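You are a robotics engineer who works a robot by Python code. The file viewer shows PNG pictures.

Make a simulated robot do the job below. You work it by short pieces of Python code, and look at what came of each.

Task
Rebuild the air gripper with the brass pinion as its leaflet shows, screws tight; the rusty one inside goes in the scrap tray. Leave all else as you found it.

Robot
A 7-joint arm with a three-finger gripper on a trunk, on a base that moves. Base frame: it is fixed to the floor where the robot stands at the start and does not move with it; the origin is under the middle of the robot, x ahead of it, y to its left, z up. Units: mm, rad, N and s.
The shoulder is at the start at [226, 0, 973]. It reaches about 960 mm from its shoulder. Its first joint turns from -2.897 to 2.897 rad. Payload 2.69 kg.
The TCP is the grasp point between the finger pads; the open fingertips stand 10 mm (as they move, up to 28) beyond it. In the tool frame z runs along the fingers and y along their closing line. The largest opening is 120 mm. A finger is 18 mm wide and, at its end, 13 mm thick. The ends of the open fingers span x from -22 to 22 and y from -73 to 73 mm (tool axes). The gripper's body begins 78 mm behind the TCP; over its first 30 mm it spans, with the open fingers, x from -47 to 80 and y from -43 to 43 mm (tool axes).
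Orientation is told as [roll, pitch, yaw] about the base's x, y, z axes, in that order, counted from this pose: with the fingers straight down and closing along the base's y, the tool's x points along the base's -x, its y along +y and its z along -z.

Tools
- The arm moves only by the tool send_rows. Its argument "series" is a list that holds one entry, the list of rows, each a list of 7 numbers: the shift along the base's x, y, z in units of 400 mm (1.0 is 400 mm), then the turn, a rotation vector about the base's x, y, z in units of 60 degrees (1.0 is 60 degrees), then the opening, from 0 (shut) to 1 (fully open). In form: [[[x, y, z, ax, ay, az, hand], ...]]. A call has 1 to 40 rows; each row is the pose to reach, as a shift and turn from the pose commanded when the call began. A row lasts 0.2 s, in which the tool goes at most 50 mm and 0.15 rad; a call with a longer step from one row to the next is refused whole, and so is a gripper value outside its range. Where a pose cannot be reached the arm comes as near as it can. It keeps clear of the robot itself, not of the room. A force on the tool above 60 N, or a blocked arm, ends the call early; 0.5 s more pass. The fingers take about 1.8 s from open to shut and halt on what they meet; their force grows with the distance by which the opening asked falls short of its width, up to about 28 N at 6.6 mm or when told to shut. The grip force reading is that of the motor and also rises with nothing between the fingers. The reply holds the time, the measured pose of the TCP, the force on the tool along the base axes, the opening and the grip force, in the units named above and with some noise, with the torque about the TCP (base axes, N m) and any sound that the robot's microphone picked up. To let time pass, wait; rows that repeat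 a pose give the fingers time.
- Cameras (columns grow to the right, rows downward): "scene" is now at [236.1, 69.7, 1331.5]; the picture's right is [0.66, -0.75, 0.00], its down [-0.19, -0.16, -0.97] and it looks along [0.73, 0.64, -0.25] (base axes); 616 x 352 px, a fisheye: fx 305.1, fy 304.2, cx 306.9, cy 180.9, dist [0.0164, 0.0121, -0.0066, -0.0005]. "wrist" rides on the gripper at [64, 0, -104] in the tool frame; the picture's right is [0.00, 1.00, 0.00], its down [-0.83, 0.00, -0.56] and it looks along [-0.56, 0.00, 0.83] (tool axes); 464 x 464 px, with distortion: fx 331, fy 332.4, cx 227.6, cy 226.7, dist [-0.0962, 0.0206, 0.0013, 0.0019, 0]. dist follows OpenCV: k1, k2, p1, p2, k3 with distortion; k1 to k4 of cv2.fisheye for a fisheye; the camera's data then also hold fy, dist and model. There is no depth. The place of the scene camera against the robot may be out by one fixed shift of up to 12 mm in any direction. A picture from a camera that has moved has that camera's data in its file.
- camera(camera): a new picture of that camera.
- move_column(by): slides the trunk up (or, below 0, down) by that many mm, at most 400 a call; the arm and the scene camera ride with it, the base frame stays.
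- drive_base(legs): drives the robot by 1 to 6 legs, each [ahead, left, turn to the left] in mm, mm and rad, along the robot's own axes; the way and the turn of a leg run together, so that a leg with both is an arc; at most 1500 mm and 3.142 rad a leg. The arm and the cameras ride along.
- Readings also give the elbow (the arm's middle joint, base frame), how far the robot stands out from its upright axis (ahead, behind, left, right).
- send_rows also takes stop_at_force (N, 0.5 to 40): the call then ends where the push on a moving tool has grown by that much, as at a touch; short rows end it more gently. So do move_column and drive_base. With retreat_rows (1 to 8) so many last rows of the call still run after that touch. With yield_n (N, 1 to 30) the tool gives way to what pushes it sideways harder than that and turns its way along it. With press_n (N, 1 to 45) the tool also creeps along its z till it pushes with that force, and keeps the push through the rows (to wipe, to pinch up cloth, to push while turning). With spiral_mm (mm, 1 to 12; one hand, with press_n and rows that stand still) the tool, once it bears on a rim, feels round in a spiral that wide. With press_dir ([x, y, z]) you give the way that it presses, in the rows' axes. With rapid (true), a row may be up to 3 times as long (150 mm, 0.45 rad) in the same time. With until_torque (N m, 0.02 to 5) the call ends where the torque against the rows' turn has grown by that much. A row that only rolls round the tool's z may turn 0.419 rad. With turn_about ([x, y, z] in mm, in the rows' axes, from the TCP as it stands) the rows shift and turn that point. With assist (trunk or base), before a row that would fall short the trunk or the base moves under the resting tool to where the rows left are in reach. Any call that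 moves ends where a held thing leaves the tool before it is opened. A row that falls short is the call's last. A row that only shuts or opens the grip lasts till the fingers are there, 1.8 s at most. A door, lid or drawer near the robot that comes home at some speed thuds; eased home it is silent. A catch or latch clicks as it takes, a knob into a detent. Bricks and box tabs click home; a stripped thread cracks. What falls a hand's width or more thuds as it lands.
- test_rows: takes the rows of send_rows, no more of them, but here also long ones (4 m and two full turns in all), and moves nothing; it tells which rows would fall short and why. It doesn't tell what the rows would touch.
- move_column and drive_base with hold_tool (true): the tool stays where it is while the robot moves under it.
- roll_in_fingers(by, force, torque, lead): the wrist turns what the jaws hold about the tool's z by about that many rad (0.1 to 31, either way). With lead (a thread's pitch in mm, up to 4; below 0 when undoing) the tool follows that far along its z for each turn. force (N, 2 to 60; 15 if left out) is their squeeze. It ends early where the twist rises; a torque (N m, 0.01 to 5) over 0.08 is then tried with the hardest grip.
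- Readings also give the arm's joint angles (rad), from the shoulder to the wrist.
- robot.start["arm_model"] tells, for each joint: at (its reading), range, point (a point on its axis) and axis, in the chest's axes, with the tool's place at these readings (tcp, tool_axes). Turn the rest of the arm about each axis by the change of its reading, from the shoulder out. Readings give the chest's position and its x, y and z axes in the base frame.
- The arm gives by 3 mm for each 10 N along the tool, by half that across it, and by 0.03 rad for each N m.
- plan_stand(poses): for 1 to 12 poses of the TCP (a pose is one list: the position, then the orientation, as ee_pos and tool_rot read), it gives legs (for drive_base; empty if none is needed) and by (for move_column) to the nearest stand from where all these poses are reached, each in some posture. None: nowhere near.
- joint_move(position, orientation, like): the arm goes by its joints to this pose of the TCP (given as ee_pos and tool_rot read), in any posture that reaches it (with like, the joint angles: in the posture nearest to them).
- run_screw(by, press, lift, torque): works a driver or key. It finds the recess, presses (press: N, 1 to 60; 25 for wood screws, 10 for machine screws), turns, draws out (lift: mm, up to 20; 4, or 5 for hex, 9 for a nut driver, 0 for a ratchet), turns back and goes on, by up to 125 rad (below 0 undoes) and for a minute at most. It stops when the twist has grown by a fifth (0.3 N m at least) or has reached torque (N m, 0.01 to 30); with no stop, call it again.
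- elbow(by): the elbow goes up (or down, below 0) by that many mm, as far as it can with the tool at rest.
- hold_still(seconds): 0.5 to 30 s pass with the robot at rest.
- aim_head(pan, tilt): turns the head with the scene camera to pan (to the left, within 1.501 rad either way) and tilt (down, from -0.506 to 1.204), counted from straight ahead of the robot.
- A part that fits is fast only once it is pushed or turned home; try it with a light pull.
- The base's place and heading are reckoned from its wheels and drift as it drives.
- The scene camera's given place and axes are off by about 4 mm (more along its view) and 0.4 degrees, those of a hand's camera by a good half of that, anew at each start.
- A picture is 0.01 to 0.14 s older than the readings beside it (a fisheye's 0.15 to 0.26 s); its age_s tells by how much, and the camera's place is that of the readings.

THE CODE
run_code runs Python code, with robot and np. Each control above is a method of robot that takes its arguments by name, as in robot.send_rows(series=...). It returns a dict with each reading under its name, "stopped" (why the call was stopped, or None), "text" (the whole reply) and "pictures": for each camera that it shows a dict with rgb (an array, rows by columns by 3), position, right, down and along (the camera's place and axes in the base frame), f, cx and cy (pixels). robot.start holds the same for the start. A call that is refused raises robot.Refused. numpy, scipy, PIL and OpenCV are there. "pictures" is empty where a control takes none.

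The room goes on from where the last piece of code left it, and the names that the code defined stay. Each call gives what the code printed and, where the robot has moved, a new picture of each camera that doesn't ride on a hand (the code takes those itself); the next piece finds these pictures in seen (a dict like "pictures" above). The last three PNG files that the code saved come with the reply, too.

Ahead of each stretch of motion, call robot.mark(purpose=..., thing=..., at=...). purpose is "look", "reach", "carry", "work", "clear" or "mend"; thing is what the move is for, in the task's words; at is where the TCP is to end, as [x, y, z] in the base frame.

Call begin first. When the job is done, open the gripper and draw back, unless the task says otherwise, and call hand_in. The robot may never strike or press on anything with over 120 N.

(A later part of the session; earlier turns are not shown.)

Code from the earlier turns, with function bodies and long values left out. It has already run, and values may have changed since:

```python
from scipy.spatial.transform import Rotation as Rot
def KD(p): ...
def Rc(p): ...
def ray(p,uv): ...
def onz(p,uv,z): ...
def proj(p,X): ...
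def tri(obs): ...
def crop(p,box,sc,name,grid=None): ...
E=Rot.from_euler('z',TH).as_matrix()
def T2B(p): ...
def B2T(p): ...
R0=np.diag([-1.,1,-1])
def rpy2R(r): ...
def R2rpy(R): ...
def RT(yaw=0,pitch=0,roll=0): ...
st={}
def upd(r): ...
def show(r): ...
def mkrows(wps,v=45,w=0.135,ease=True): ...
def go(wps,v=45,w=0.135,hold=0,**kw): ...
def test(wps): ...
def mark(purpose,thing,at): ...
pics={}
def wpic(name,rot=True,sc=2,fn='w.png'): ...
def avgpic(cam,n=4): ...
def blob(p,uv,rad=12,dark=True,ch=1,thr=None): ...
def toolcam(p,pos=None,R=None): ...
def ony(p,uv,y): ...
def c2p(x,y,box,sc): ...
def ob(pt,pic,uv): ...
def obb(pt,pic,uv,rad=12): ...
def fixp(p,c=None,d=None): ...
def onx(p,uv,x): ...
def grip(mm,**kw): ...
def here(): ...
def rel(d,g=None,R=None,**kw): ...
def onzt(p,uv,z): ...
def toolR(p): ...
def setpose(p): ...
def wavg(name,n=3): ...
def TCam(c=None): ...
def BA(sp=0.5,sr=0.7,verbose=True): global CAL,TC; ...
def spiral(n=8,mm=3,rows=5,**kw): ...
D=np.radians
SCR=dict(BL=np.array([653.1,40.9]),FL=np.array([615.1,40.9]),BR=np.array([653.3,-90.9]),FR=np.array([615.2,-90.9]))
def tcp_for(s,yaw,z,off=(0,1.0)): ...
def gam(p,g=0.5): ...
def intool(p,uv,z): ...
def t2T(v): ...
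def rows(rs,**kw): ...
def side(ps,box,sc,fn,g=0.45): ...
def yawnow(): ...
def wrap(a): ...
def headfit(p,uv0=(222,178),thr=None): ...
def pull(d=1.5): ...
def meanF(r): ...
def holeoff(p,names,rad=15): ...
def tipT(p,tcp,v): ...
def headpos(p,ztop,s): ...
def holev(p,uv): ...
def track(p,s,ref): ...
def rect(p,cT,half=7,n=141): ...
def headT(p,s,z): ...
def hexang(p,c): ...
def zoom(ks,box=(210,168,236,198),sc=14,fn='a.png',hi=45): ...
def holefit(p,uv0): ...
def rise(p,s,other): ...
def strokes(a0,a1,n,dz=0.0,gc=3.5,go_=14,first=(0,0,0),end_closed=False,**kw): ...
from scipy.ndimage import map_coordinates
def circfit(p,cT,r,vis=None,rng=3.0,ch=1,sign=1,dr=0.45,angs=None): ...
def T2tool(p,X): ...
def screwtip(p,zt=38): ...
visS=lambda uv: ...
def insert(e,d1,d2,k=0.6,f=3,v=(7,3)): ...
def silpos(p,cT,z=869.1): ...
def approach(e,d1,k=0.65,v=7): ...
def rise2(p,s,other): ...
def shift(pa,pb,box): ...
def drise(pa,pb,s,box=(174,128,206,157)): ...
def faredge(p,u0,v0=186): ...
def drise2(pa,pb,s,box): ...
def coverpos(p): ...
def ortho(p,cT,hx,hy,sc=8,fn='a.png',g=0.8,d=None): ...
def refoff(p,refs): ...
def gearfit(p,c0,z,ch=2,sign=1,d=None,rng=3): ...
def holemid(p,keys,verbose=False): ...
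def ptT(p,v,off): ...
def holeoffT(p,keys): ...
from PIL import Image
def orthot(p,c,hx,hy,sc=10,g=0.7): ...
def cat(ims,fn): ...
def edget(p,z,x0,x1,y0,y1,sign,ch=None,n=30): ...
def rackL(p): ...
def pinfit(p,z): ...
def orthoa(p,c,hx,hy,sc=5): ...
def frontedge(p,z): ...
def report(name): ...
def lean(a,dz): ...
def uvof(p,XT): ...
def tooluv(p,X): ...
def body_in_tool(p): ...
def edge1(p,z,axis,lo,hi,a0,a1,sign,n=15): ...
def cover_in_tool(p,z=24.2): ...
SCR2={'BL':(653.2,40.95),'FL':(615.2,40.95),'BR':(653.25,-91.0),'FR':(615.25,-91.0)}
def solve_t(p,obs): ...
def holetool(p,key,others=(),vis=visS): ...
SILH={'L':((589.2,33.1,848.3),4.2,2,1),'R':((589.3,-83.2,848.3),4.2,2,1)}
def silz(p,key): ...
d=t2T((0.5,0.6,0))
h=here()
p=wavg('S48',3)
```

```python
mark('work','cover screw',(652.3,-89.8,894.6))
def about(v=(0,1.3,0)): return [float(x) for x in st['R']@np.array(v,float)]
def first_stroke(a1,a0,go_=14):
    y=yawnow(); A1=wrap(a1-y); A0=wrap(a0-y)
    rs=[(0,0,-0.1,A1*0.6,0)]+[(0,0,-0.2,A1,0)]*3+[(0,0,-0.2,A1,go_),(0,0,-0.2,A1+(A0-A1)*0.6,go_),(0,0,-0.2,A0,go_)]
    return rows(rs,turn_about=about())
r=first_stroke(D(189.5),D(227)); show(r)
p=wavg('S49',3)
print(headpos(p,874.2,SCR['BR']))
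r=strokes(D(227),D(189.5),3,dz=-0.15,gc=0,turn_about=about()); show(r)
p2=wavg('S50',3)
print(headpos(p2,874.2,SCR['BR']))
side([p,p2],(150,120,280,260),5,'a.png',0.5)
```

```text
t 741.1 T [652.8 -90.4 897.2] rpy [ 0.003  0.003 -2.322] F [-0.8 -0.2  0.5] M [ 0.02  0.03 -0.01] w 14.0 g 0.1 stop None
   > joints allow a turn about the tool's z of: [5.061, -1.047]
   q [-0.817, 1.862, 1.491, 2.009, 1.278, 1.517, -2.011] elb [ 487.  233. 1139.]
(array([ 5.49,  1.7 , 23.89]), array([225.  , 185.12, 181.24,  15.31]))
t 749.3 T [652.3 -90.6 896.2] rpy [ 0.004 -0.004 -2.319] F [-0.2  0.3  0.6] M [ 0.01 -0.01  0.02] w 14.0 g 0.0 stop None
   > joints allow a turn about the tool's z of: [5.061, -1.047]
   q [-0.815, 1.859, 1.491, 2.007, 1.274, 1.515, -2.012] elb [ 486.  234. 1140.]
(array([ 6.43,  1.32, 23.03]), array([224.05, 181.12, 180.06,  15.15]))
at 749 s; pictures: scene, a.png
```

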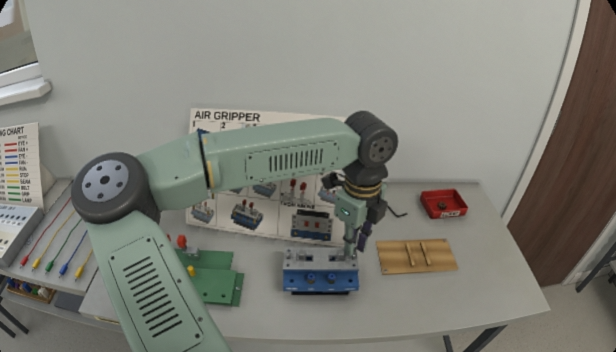

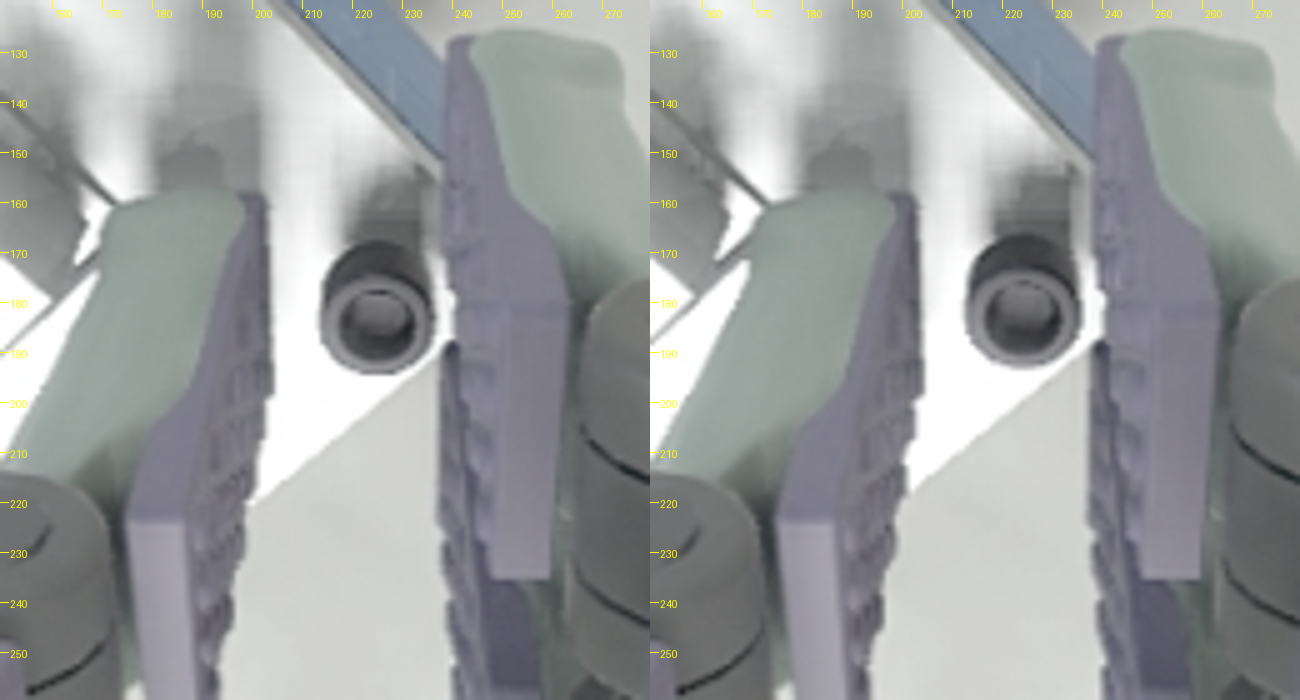

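```python
def lineoff(p,axis,val,t0,t1,sign,z=864.7,rng=2.5,ch=0):
    """offset of a cover edge (bench axes) as seen, from where it should be"""
    q=fixp(p); a=p['rgb'].astype(float)[...,ch]; ss=np.arange(-rng,rng,0.04); out=[]
    for t in np.linspace(t0,t1,11):
        P=np.c_[val+ss,np.full(len(ss),t),np.full(len(ss),z)] if axis==0 else np.c_[np.full(len(ss),t),val+ss,np.full(len(ss),z)]
        uv=proj(q,T2B(P)); s=map_coordinates(a,[uv[:,1],uv[:,0]],order=3); g=np.convolve(sign*np.gradient(s),np.ones(11)/11,'same'); out.append(ss[g.argmax()])
    return float(np.median(out))
def headc(p,s,z=872):
    y=Rot.from_matrix(E.T@p['Rt']@R0).as_euler('xyz')[2]
    return circfit(p,(s[0],s[1],z),4.95,ch=1,rng=4,angs=y+np.linspace(-1.25,1.25,40))
def headh(p,key,edges,verbose=True):
    s=SCR2[key]; off=np.array([lineoff(p,*edges[0]),lineoff(p,*edges[1]),0]); c,sc=headc(p,s); cam=B2T(fixp(p)['position'])
    d=c-cam; X=np.array([s[0],s[1],0])+off; u=d[:2]/np.linalg.norm(d[:2])
    k=((X[:2]-cam[:2])@u)/np.linalg.norm(d[:2]); z=cam[2]+k*d[2]; lat=(X[0]-c[0])*u[1]-(X[1]-c[1])*u[0]
    t=T2tool(p,(X[0],X[1],864.7))
    if verbose: print('off',off[:2].round(2),'head top',round(z,2),'lat',round(lat,2),'axis in tool',t.round(2))
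    return z,t
EDG={'BR':((0,663.2,-87,-80,-1),(1,-100.2,636,645,1))}
for k in ('S49','S50'): headh(pics[k],'BR',EDG['BR'])
for k in ('S39','S40','S41','S42','S43','S44','S45'): print(k,end=' '); headh(pics[k],'BR',((0,663.2,-95,-86,-1),(1,-100.2,607,615,1)))
cat([ortho(pics[k],(648,-88,864.7),20,20,14,None,1.0) for k in ('S50','S40')],'a.png')
```

```text
off [ 0.38 -0.94] head top 874.05 lat 0.01 axis in tool [-0.99  1.42 33.08]
off [ 1.1  -0.22] head top 875.04 lat -0.73 axis in tool [ 0.61  1.88 32.24]
S39 off [ 1.74 -0.02] head top 874.72 lat -0.29 axis in tool [ 2.32  0.37 50.09]
S40 off [2.26 0.3 ] head top 874.54 lat -0.32 axis in tool [ 1.02  0.97 30.97]
S41 off [2.18 0.9 ] head top 874.22 lat -0.39 axis in tool [ 1.37  2.14 28.8 ]
S42 off [ 2.26 -0.06] head top 875.78 lat -0.04 axis in tool [ 1.    0.19 32.15]
S43 off [ 2.06 -0.58] head top 877.65 lat -0.12 axis in tool [ 1.66  1.42 32.22]
S44 off [ 1.9  -0.26] head top 878.04 lat -0.12 axis in tool [ 1.33  1.48 34.13]
S45 off [ 1.26 -0.5 ] head top 878.04 lat -0.12 axis in tool [ 1.99  1.24 34.11]
at 749 s; pictures: a.png
```

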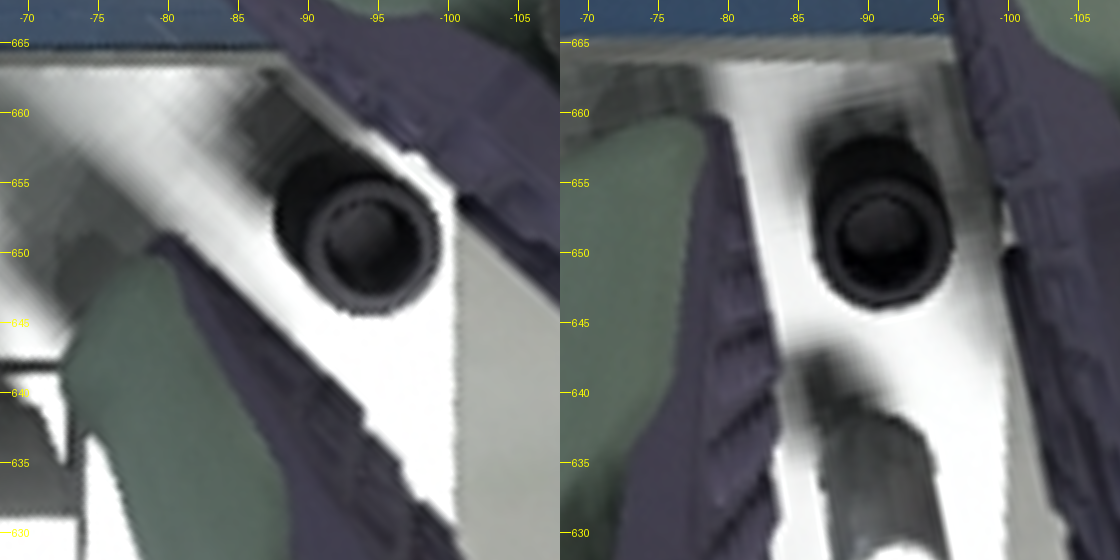

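```python
def lineoff(p,axis,val,t0,t1,sign,z=864.7,ch=0,rng=3.0):
    q=fixp(p); a=p['rgb'].astype(float); a=a[...,ch] if np.ndim(ch)==0 else a@np.array(ch,float); ss=np.arange(-rng,rng,0.04); out=[]
    for t in np.linspace(t0,t1,11):
        P=np.c_[val+ss,np.full(len(ss),t),np.full(len(ss),z)] if axis==0 else np.c_[np.full(len(ss),t),val+ss,np.full(len(ss),z)]
        uv=proj(q,T2B(P)); s=map_coordinates(a,[uv[:,1],uv[:,0]],order=3); g=np.convolve(sign*np.gradient(s),np.ones(11)/11,'same'); out.append(ss[g.argmax()])
    return float(np.median(out))
EDG={'BR':((0,663.2,-87,-76,-1,860.7,(1,0,-1)),(1,-100.2,636,645,1))}
for k in ('S49','S50'): headh(pics[k],'BR',EDG['BR'])
for k in ('S39','S40','S41','S42','S43','S44','S45'): print(k,end=' '); headh(pics[k],'BR',((0,663.2,-92,-76,-1,860.7,(1,0,-1)),(1,-100.2,607,615,1)))
```

```text
off [ 0.72 -0.96] head top 874.5 lat -0.25 axis in tool [-0.77  1.68 33.08]
off [ 0.4  -0.24] head top 874.03 lat -0.24 axis in tool [ 0.12  1.38 32.24]
S39 off [ 0.48 -0.04] head top 871.77 lat -0.11 axis in tool [ 1.08  0.13 50.1 ]
S40 off [0.72 0.32] head top 871.5 lat -0.04 axis in tool [-0.48  0.63 30.97]
S41 off [0.6  0.88] head top 871.04 lat -0.17 axis in tool [-0.19  1.91 28.8 ]
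S42 off [ 1.24 -0.04] head top 873.74 lat 0.1 axis in tool [-0.01  0.01 32.15]
S43 off [ 0.6 -0.6] head top 874.72 lat 0.08 axis in tool [ 0.22  1.17 32.22]
S44 off [ 0.48 -0.28] head top 875.16 lat 0.06 axis in tool [-0.08  1.26 34.13]
S45 off [-0.2  -0.48] head top 875.09 lat 0.11 axis in tool [ 0.55  0.98 34.12]
at 749 s; pictures: none, as the robot has not moved
```

```python
def screwin(key,a0,a1,zstop,maxcalls,dz=-0.1,zmin=894.7,n=4,tag='X'):
    out=[]
    p=wavg(tag+key+'0',3); z,t=headh(p,key,EDG[key],False)
    for i in range(maxcalls):
        e=np.array([t[0]-0.0,t[1]-1.4,0]); f=t2T(e*0.5) if np.linalg.norm(e)>0.9 else np.zeros(3); f[2]=0
        zz=864.7+t[2]
        r=strokes(D(a0),D(a1),n,dz=dz if here()[2]>zmin+0.3 else 0,gc=0,first=tuple(f),turn_about=about())
        p=wavg(tag+key+str(len(pics)),3); z2,t=headh(p,key,EDG[key],False)
        print('t',r['time_s'],'ee',here().round(1),'head',round(z2,2),'d',round(z2-z,2),'axis',t.round(2),'stop',r['stopped'],[l for l in r['text'].split('\n') if 'sound' in l or 'heard' in l]); z=z2; out.append(p)
        if z<zstop or r['stopped']: break
    return out
ps=screwin('BR',227,189.5,871.7,4)
side([pics['S50'],ps[-1]],(150,120,280,260),5,'a.png',0.5)
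```

```text
t 759.8 ee [652.7 -89.8 897.6] head 873.77 d -0.38 axis [-0.94  1.68 33.21] stop None []
t 770.4 ee [652.6 -90.6 897.5] head 873.49 d -0.27 axis [ 0.37  1.08 32.2 ] stop None []
t 780.7 ee [651.1 -89.7 896.3] head 873.1 d -0.39 axis [ 0.15  1.78 31.59] stop None []
t 791.5 ee [652.  -90.3 897. ] head 873.03 d -0.07 axis [-0.    1.18 32.58] stop None []
at 791 s; pictures: scene, a.png
```

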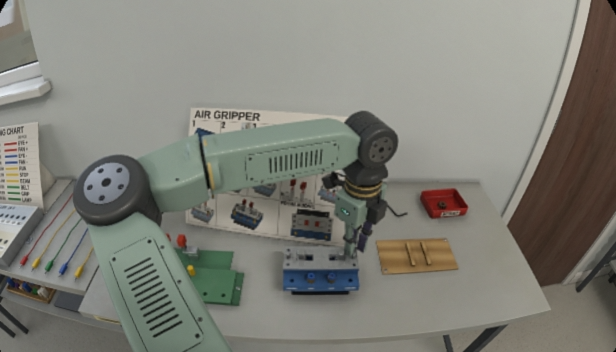

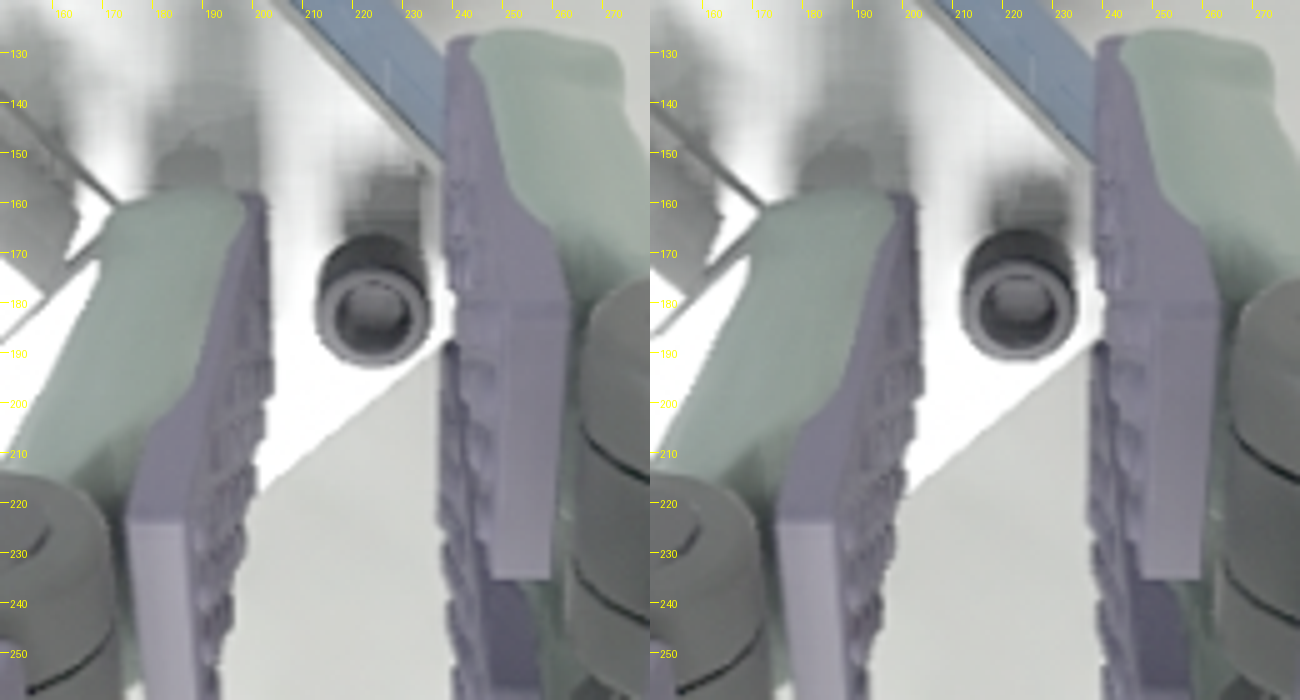

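```python
ks=['S49','S50']+[k for k in pics if k.startswith('XBR')]
ims=[]
for k in ks:
    q=pics[k]; z,t=headh(q,'BR',EDG['BR'],False); c,sc=headc(q,SCR2['BR'],873.5)
    im=rect(q,c); n=141; xs=np.linspace(-7,7,n); Xg,Yg=np.meshgrid(-xs,-xs,indexing='ij'); r=np.hypot(Xg,Yg); th=np.arctan2(Yg,Xg)
    w=np.exp(-((r-2.75)/0.45)**2); f=np.log(np.clip(im,8,120)); f=f-(f*w).sum()/w.sum(); h=-(f*w*np.exp(6j*th)).sum()/w.sum()
    yw=np.degrees(Rot.from_matrix(E.T@q['Rt']@R0).as_euler('xyz')[2])%360
    print(k,round(z,2),'hex',round(np.degrees(np.angle(h))/6%60,1),round(abs(h),3),'yaw',round(yw,1))
    ims.append(Image.fromarray((np.clip(im/110,0,1)**0.7*255).astype(np.uint8)).resize((200,200)).convert('RGB'))
cat(ims,'a.png')
for k in ('S40','S41','S42','S43','S44','S45'):
    q=pics[k]; c,sc=headc(q,SCR2['BR'],872); print(k,np.round(hexang(q,c)[:2],2))
```

```text
S49 874.5 hex 31.2 0.001 yaw 227.0
S50 874.03 hex 23.8 0.017 yaw 227.1
XBR0 874.15 hex 22.8 0.016 yaw 227.1
XBR153 873.77 hex 21.3 0.006 yaw 226.7
XBR154 873.49 hex 1.7 0.004 yaw 227.2
XBR155 873.1 hex 19.6 0.01 yaw 226.9
XBR156 873.03 hex 41.1 0.006 yaw 226.8
S40 [30.76  0.01]
S41 [14.76  0.02]
S42 [18.11  0.02]
S43 [25.87  0.02]
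S44 [13.54  0.03]
S45 [21.88  0.03]
at 791 s; pictures: a.png
```

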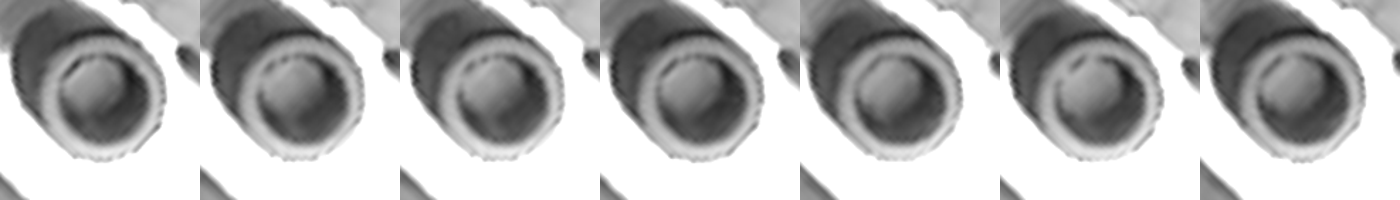

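```python
def strokes2(a0,a1,n,pt,first=(0,0,0),dz=0.0,gc=0,go_=16,end_closed=False,k=3,**kw):
    y=yawnow(); A0=wrap(D(a0)-y); A1=A0+D(a1-a0); rs=[]; fx,fy,z=first; m=np.linalg.norm(first)
    if st['g']*120<go_-1: rs.append((0,0,0,0,go_))
    if m>3: rs.append((fx*0.5,fy*0.5,z*0.5,0,go_))
    if m>0.3: rs.append((fx,fy,z,0,go_))
    if abs(A0)>0.01:
        nn=int(np.ceil(abs(A0)/0.33)); rs+=[(fx,fy,z,A0*(j+1)/nn,go_) for j in range(nn)]
    if m>0.3 or abs(A0)>0.05: rs.append((fx,fy,z,A0,go_))
    for i in range(n):
        rs+=[(fx,fy,z,A0,gc)]+[(fx,fy,z+dz*(j+1)/k,A0+(A1-A0)*(j+1)/k,gc) for j in range(k)]; z+=dz
        rs+=[(fx,fy,z,A1,gc)]
        if i==n-1 and end_closed: break
        rs+=[(fx,fy,z,A1,go_)]+[(fx,fy,z,A1+(A0-A1)*(j+1)/k,go_) for j in range(k)]
        if i<n-1: rs+=[(fx,fy,z,A0,go_)]
    return rows(rs,turn_about=about((pt[0],pt[1],0)),**kw)
PT=(-6.3,0.0)
z,t=headh(ps[-1],'BR',EDG['BR'])
f=t2T((t[0]-PT[0],t[1]-PT[1],0)); f[2]=-1.3
r=strokes2(231,181,0,PT,first=tuple(f)); show(r)
p=wavg('S51',3); z,t=headh(p,'BR',EDG['BR'])
side([ps[-1],p],(130,120,280,260),4.6,'a.png',0.5)
```

```text
off [-0.04 -1.32] head top 873.03 lat -0.46 axis in tool [-0.    1.18 32.58]
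t 792.7 T [657.7 -86.1 895. ] rpy [ 0.005 -0.002 -2.257] F [-0.5 -0.   0.1] M [ 0.   -0.06  0.  ] w 16.0 g 0.0 stop None
   > joints allow a turn about the tool's z of: [5.061, -1.047]
   q [-0.82, 1.848, 1.492, 1.997, 1.285, 1.52, -2.059] elb [ 486.  236. 1135.]
off [ 0.52 -0.72] head top 872.83 lat -0.29 axis in tool [-6.48  0.45 30.26]
at 793 s; pictures: scene, a.png
```

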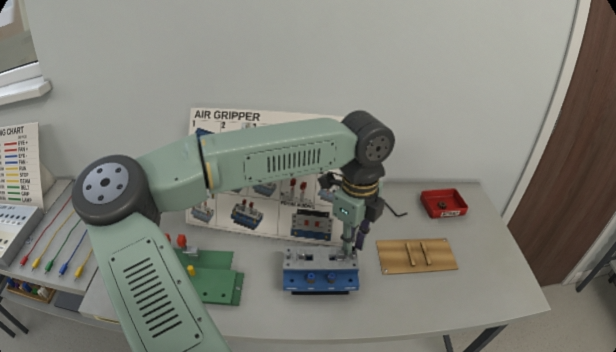

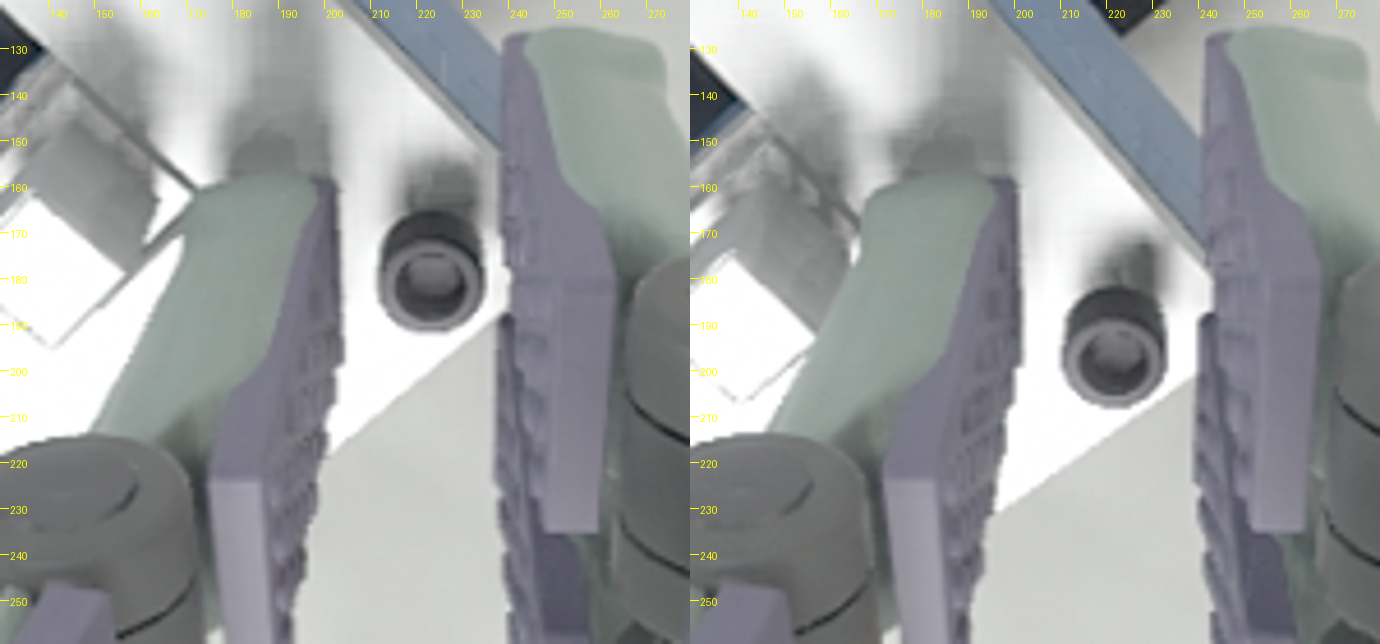

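```python
r=strokes2(231,181,1,PT,end_closed=True); show(r)
p=wavg('S52',3)
side([pics['S51'],p],(130,120,280,260),4.6,'a.png',0.5)
```

```text
t 793.9 T [658.7 -91.  894.2] rpy [ 0.002 -0.001 -3.119] F [-0.1 -0.8  0. ] M [-0.02  0.02  0.02] w 9.4 g 27.7 stop None
   > joints allow a turn about the tool's z of: [4.189, -1.92]
   q [-0.792, 1.78, 1.454, 1.979, 1.328, 1.592, -1.216] elb [ 495.  234. 1113.]
at 794 s; pictures: scene, a.png
```

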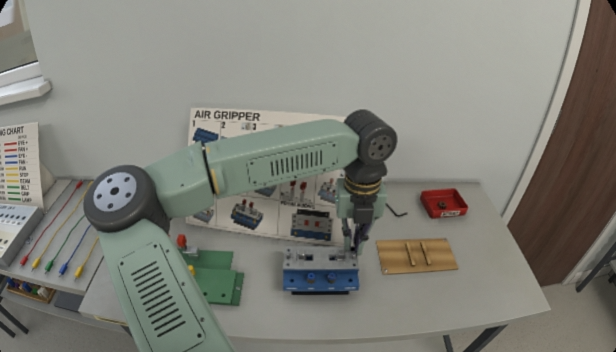

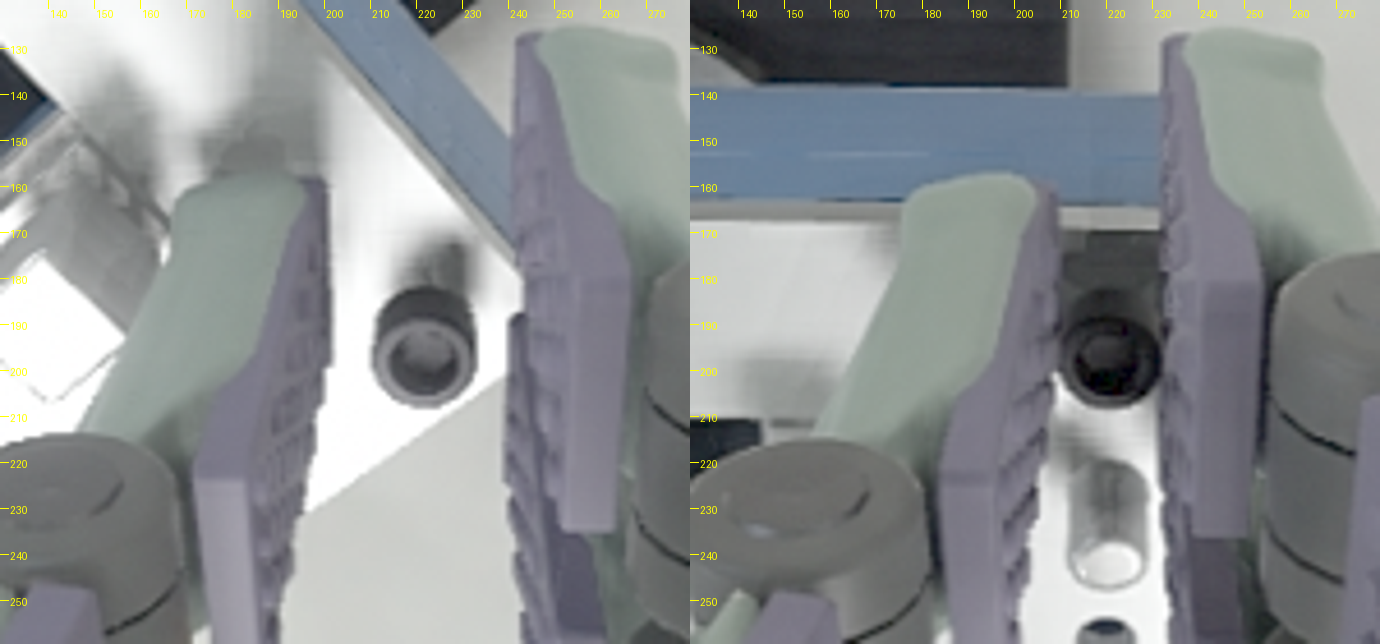

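```python
def sounds(r): return [l for l in r['text'].split('\n') if not l.startswith(('time_s','ee_pos','tool_rot','force:','moment','gripper_width','grip_force','joint','elbow','trunk travel','robot x','stands out','chest','head pan','mean force'))]
def screwin2(key,a0,a1,pt,zstop,maxcalls,z,t,n=3,zt=30.4,**kw):
    for i in range(maxcalls):
        e=np.array([t[0]-pt[0],t[1]-pt[1],0]); f=t2T(e*0.55) if np.linalg.norm(e)>0.9 else np.zeros(3); f[2]=0
        want=max(zt,z-870.7+zt-1.5)
        if t[2]>want+1.0: f[2]=-(t[2]-want)*0.6
        r=strokes2(a0,a1,n,pt,first=tuple(f),**kw)
        p=wavg('X'+key+str(len(pics)),3); z2,t=headh(p,key,EDG[key],False)
        print('t',r['time_s'],'ee',here().round(1),'F',(np.array(r['force'])@E).round(1),'head',round(z2,2),'d',round(z2-z,2),'axis',t.round(2),'stop',r['stopped'],sounds(r)); z=z2
        if z<zstop or r['stopped']: break
    return p,z,t
p,z,t=screwin2('BR',231,181,PT,871.3,3,872.83,np.array([-6.4,0.3,30.3]))
side([pics['S51'],p],(130,120,280,260),4.6,'a.png',0.5)
```

```text
t 804.4 ee [657.3 -85.8 893.9] F [-0.3  0.2 -0.8] head 872.22 d -0.61 axis [-5.86  0.53 29.39] stop None []
t 813.4 ee [657.4 -86.  894.3] F [-0.2 -0.8  0.2] head 871.82 d -0.41 axis [-5.75  0.46 29.82] stop None []
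t 821.5 ee [656.5 -85.8 893.9] F [ 0.3 -0.2  0.4] head 871.67 d -0.15 axis [-6.67  0.47 29.64] stop None []
at 821 s; pictures: scene, a.png
```

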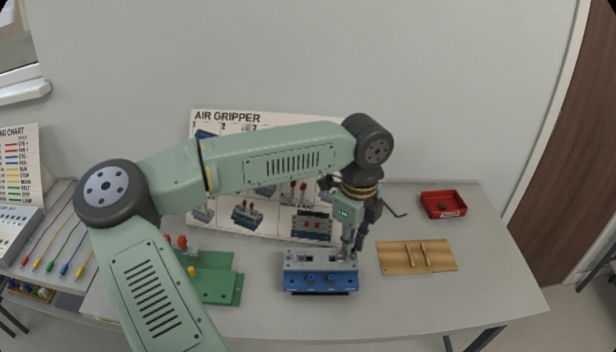

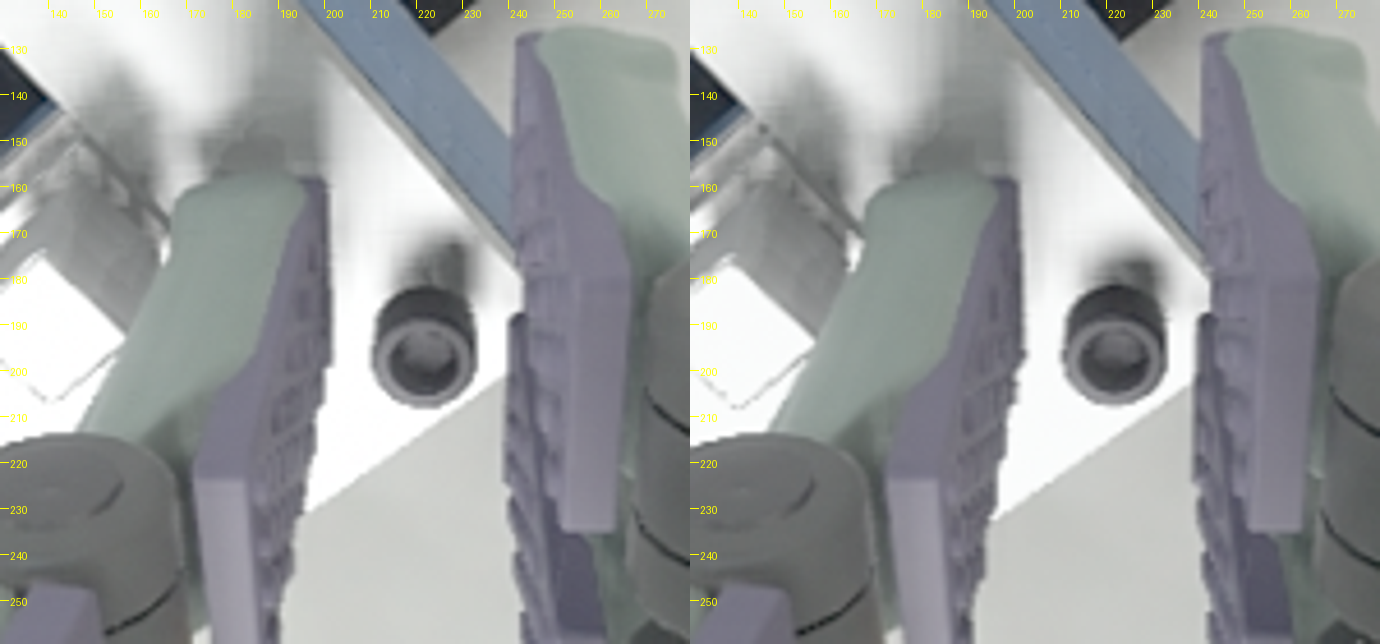

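```python
p,z,t=screwin2('BR',231,181,PT,870.9,2,z,t,until_torque=0.15)
side([pics['S51'],p],(130,120,280,260),4.6,'a.png',0.5)
```

```text
t 830.2 ee [656.1 -86.1 894.7] F [-0.2  0.2 -0.1] head 871.02 d -0.65 axis [-5.46  0.47 29.94] stop None []
t 839.3 ee [657.  -86.3 894.9] F [-0.5 -0.8  0.1] head 870.55 d -0.47 axis [-6.59  0.11 30.22] stop None []
at 839 s; pictures: scene, a.png
```

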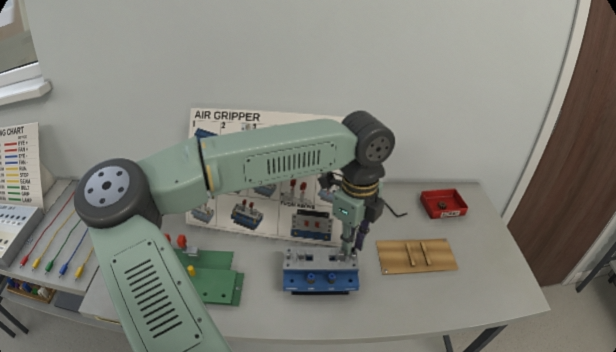

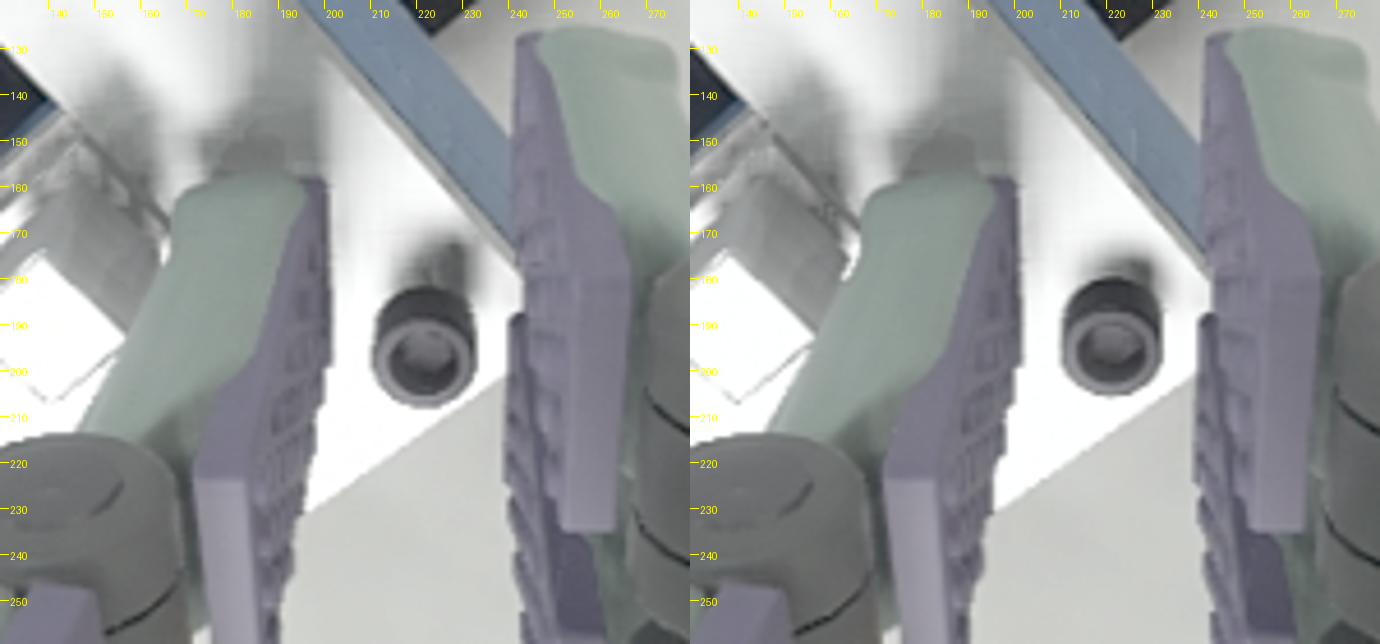

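```python
def mz(n=12):
    """mean torque about the screw's axis and mean force, from readings at rest"""
    M=[];F=[]
    for i in range(n):
        r=robot.camera(camera='wrist'); 
        if 'moment' not in r: return None
        M.append(r['moment']); F.append(r['force'])
    return (np.mean(M,0)@E).round(3),(np.mean(F,0)@E).round(2)
print(mz())
r=strokes2(231,181,1,PT,end_closed=True,k=5,until_torque=0.12); show(r)
print(mz())
p=wavg('S53',3)
side([pics['S52'],p],(130,120,280,260),4.6,'a.png',0.5)
```

```text
None
t 840.8 T [659.4 -86.8 894.8] rpy [ 0.001 -0.002 -2.729] F [ 0.5 -0.8  0. ] M [-0.02 -0.02  0.03] w 8.9 g 27.7 stop stopped in row 5: the torque grew by the amount asked; the commanded pose is now the measured one
   > joints allow a turn about the tool's z of: [4.538, -1.396]
   > stopped in row 5: the torque grew by the amount asked; the commanded pose is now the measured one
   q [-0.803, 1.794, 1.463, 1.986, 1.321, 1.576, -1.602] elb [ 494.  232. 1120.]
None
at 841 s; pictures: scene, a.png
```

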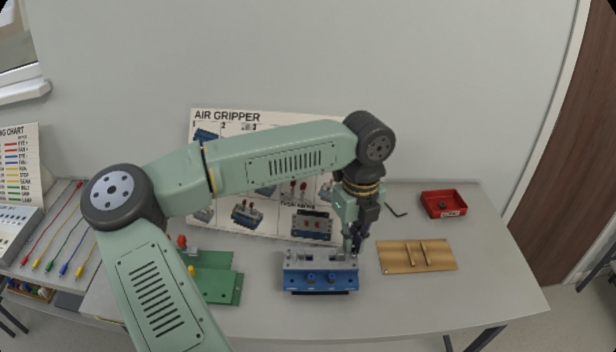

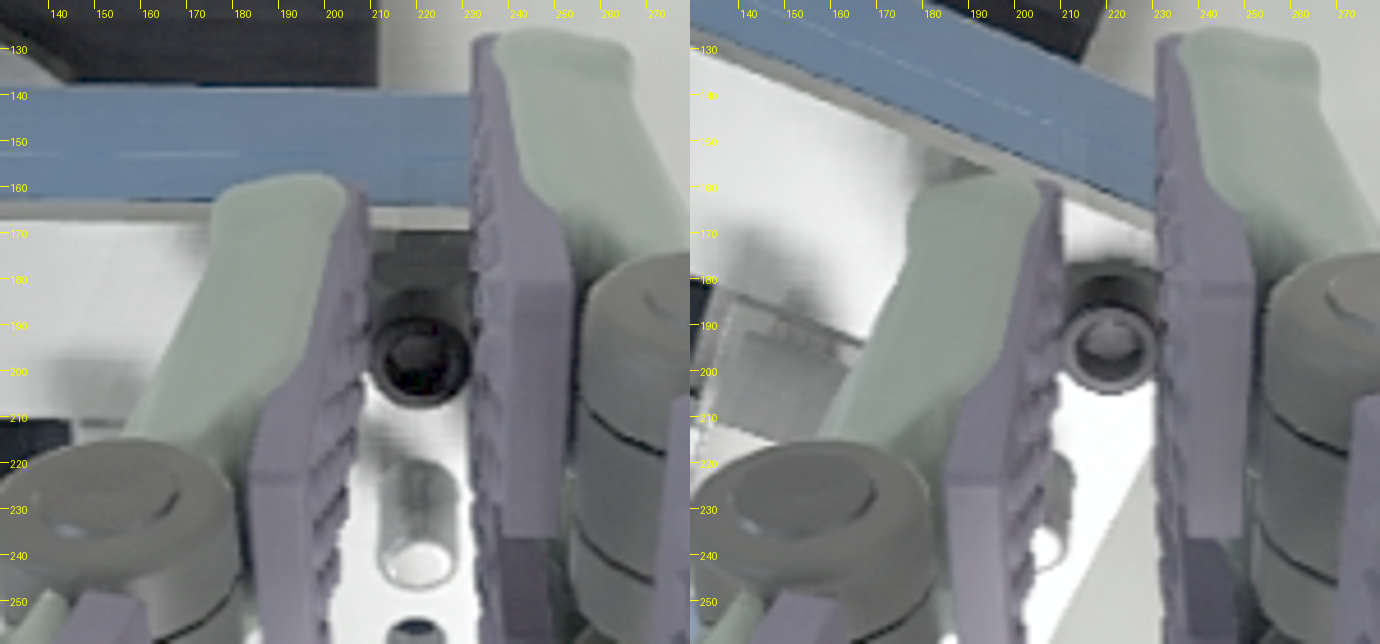

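```python
A=wrap(D(181)-yawnow())
r=rows([(0,0,0,A*(j+1)/6,0) for j in range(6)],turn_about=about((*PT,0)),until_torque=0.6); show(r)
p=wavg('S54',3)
def hexim(p,key,z=870.3):
    c,sc=headc(p,SCR2[key],z); im=rect(p,c,6,241); lo,hi=np.percentile(im[60:180,60:180],[2,98])
    return Image.fromarray((np.clip((im-lo)/(hi-lo),0,1)**0.8*255).astype(np.uint8)).resize((360,360)).convert('RGB')
cat([hexim(pics[k],'BR') for k in ([k for k in pics if k.startswith('XBR')][-1],'S53','S54','S40')],'a.png')
```

```text
t 842.4 T [659.  -91.6 894.8] rpy [ 0.    -0.002 -3.12 ] F [-0.5 -0.   0.3] M [ 0.   -0.02  0.1 ] w 10.1 g 27.8 stop None
   > joints allow a turn about the tool's z of: [4.189, -1.92]
   q [-0.791, 1.768, 1.447, 1.981, 1.339, 1.606, -1.222] elb [ 498.  232. 1110.]
at 842 s; pictures: scene, a.png
```

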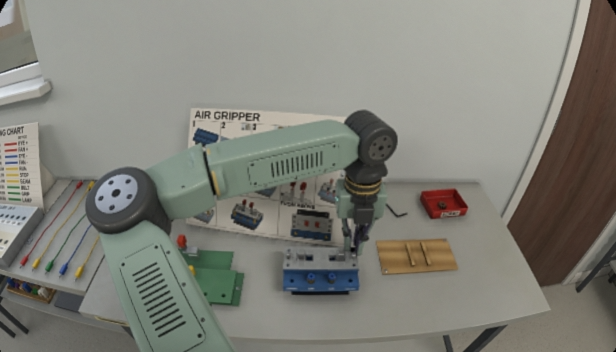

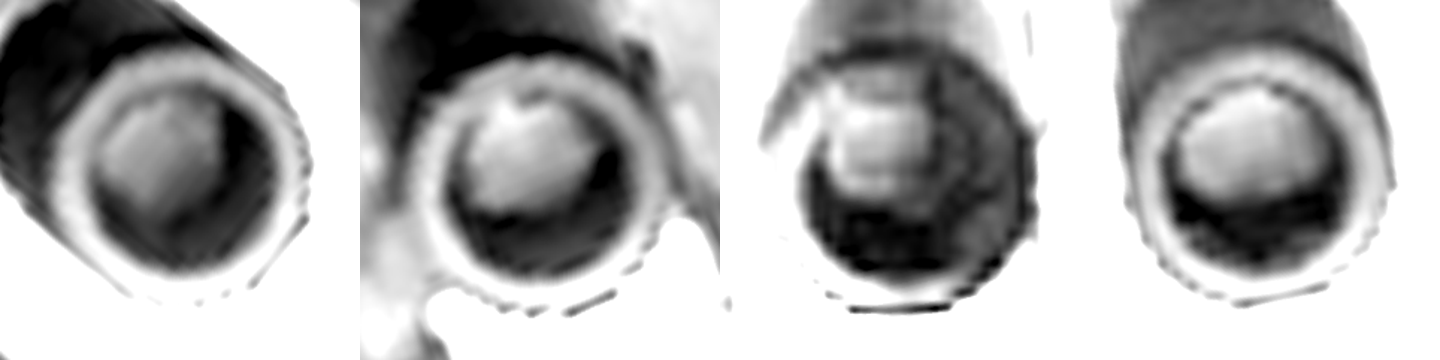

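```python
r=strokes2(231,181,0,PT); 
pa=wavg('S55',6); headh(pa,'BR',EDG['BR'])
r=strokes2(231,181,1,PT,end_closed=True,k=6,until_torque=0.22); show(r)
pb=wavg('S56',6)
cat([hexim(pics[k],'BR') for k in ([k for k in pics if k.startswith('XBR')][-1],'S55','S56','S40')],'a.png')
```

```text
off [ 1.4  -0.08] head top 870.39 lat 0.02 axis in tool [-5.53 -0.43 28.83]
t 845.9 T [658.4 -91.5 895.4] rpy [-0.001 -0.005 -3.119] F [ 1.  -0.1  1.7] M [-0.    0.02  0.1 ] w 10.0 g 27.5 stop None
   > joints allow a turn about the tool's z of: [4.189, -1.92]
   q [-0.789, 1.772, 1.449, 1.977, 1.335, 1.606, -1.22] elb [ 498.  230. 1112.]
at 846 s; pictures: scene, a.png
```

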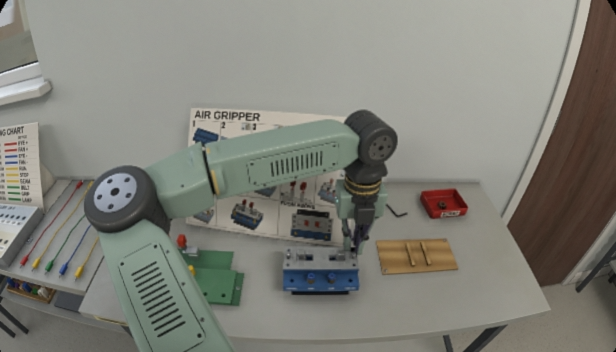

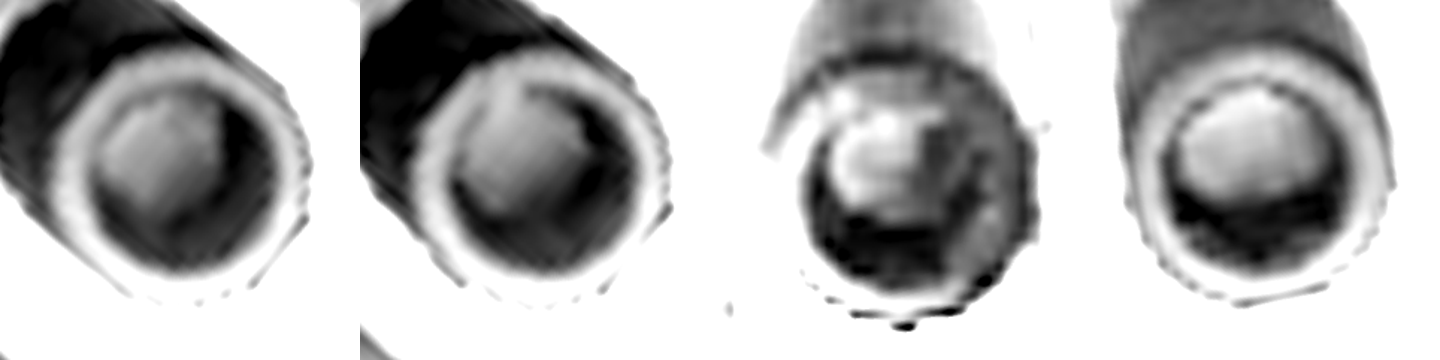

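```python
print([ (k,pics[k]['rgb'].shape) for k in ('L1','L2','G1','G2','U1','U2','W1','U3')])
cat([Image.fromarray(pics[k]['rgb']).resize((700,700),Image.LANCZOS) for k in ('L1','L2')],'a.png')
cat([Image.fromarray(pics[k]['rgb']).resize((464,464),Image.LANCZOS) for k in ('G1','G2','W1')],'b.png')
s=avgpic('scene',8)
crop(s,(180,100,480,260),4.6,'c.png')
```

```text
[('L1', (464, 464, 3)), ('L2', (464, 464, 3)), ('G1', (464, 464, 3)), ('G2', (464, 464, 3)), ('U1', (464, 464, 3)), ('U2', (464, 464, 3)), ('W1', (464, 464, 3)), ('U3', (464, 464, 3))]
at 846 s; pictures: a.png, b.png, c.png
```

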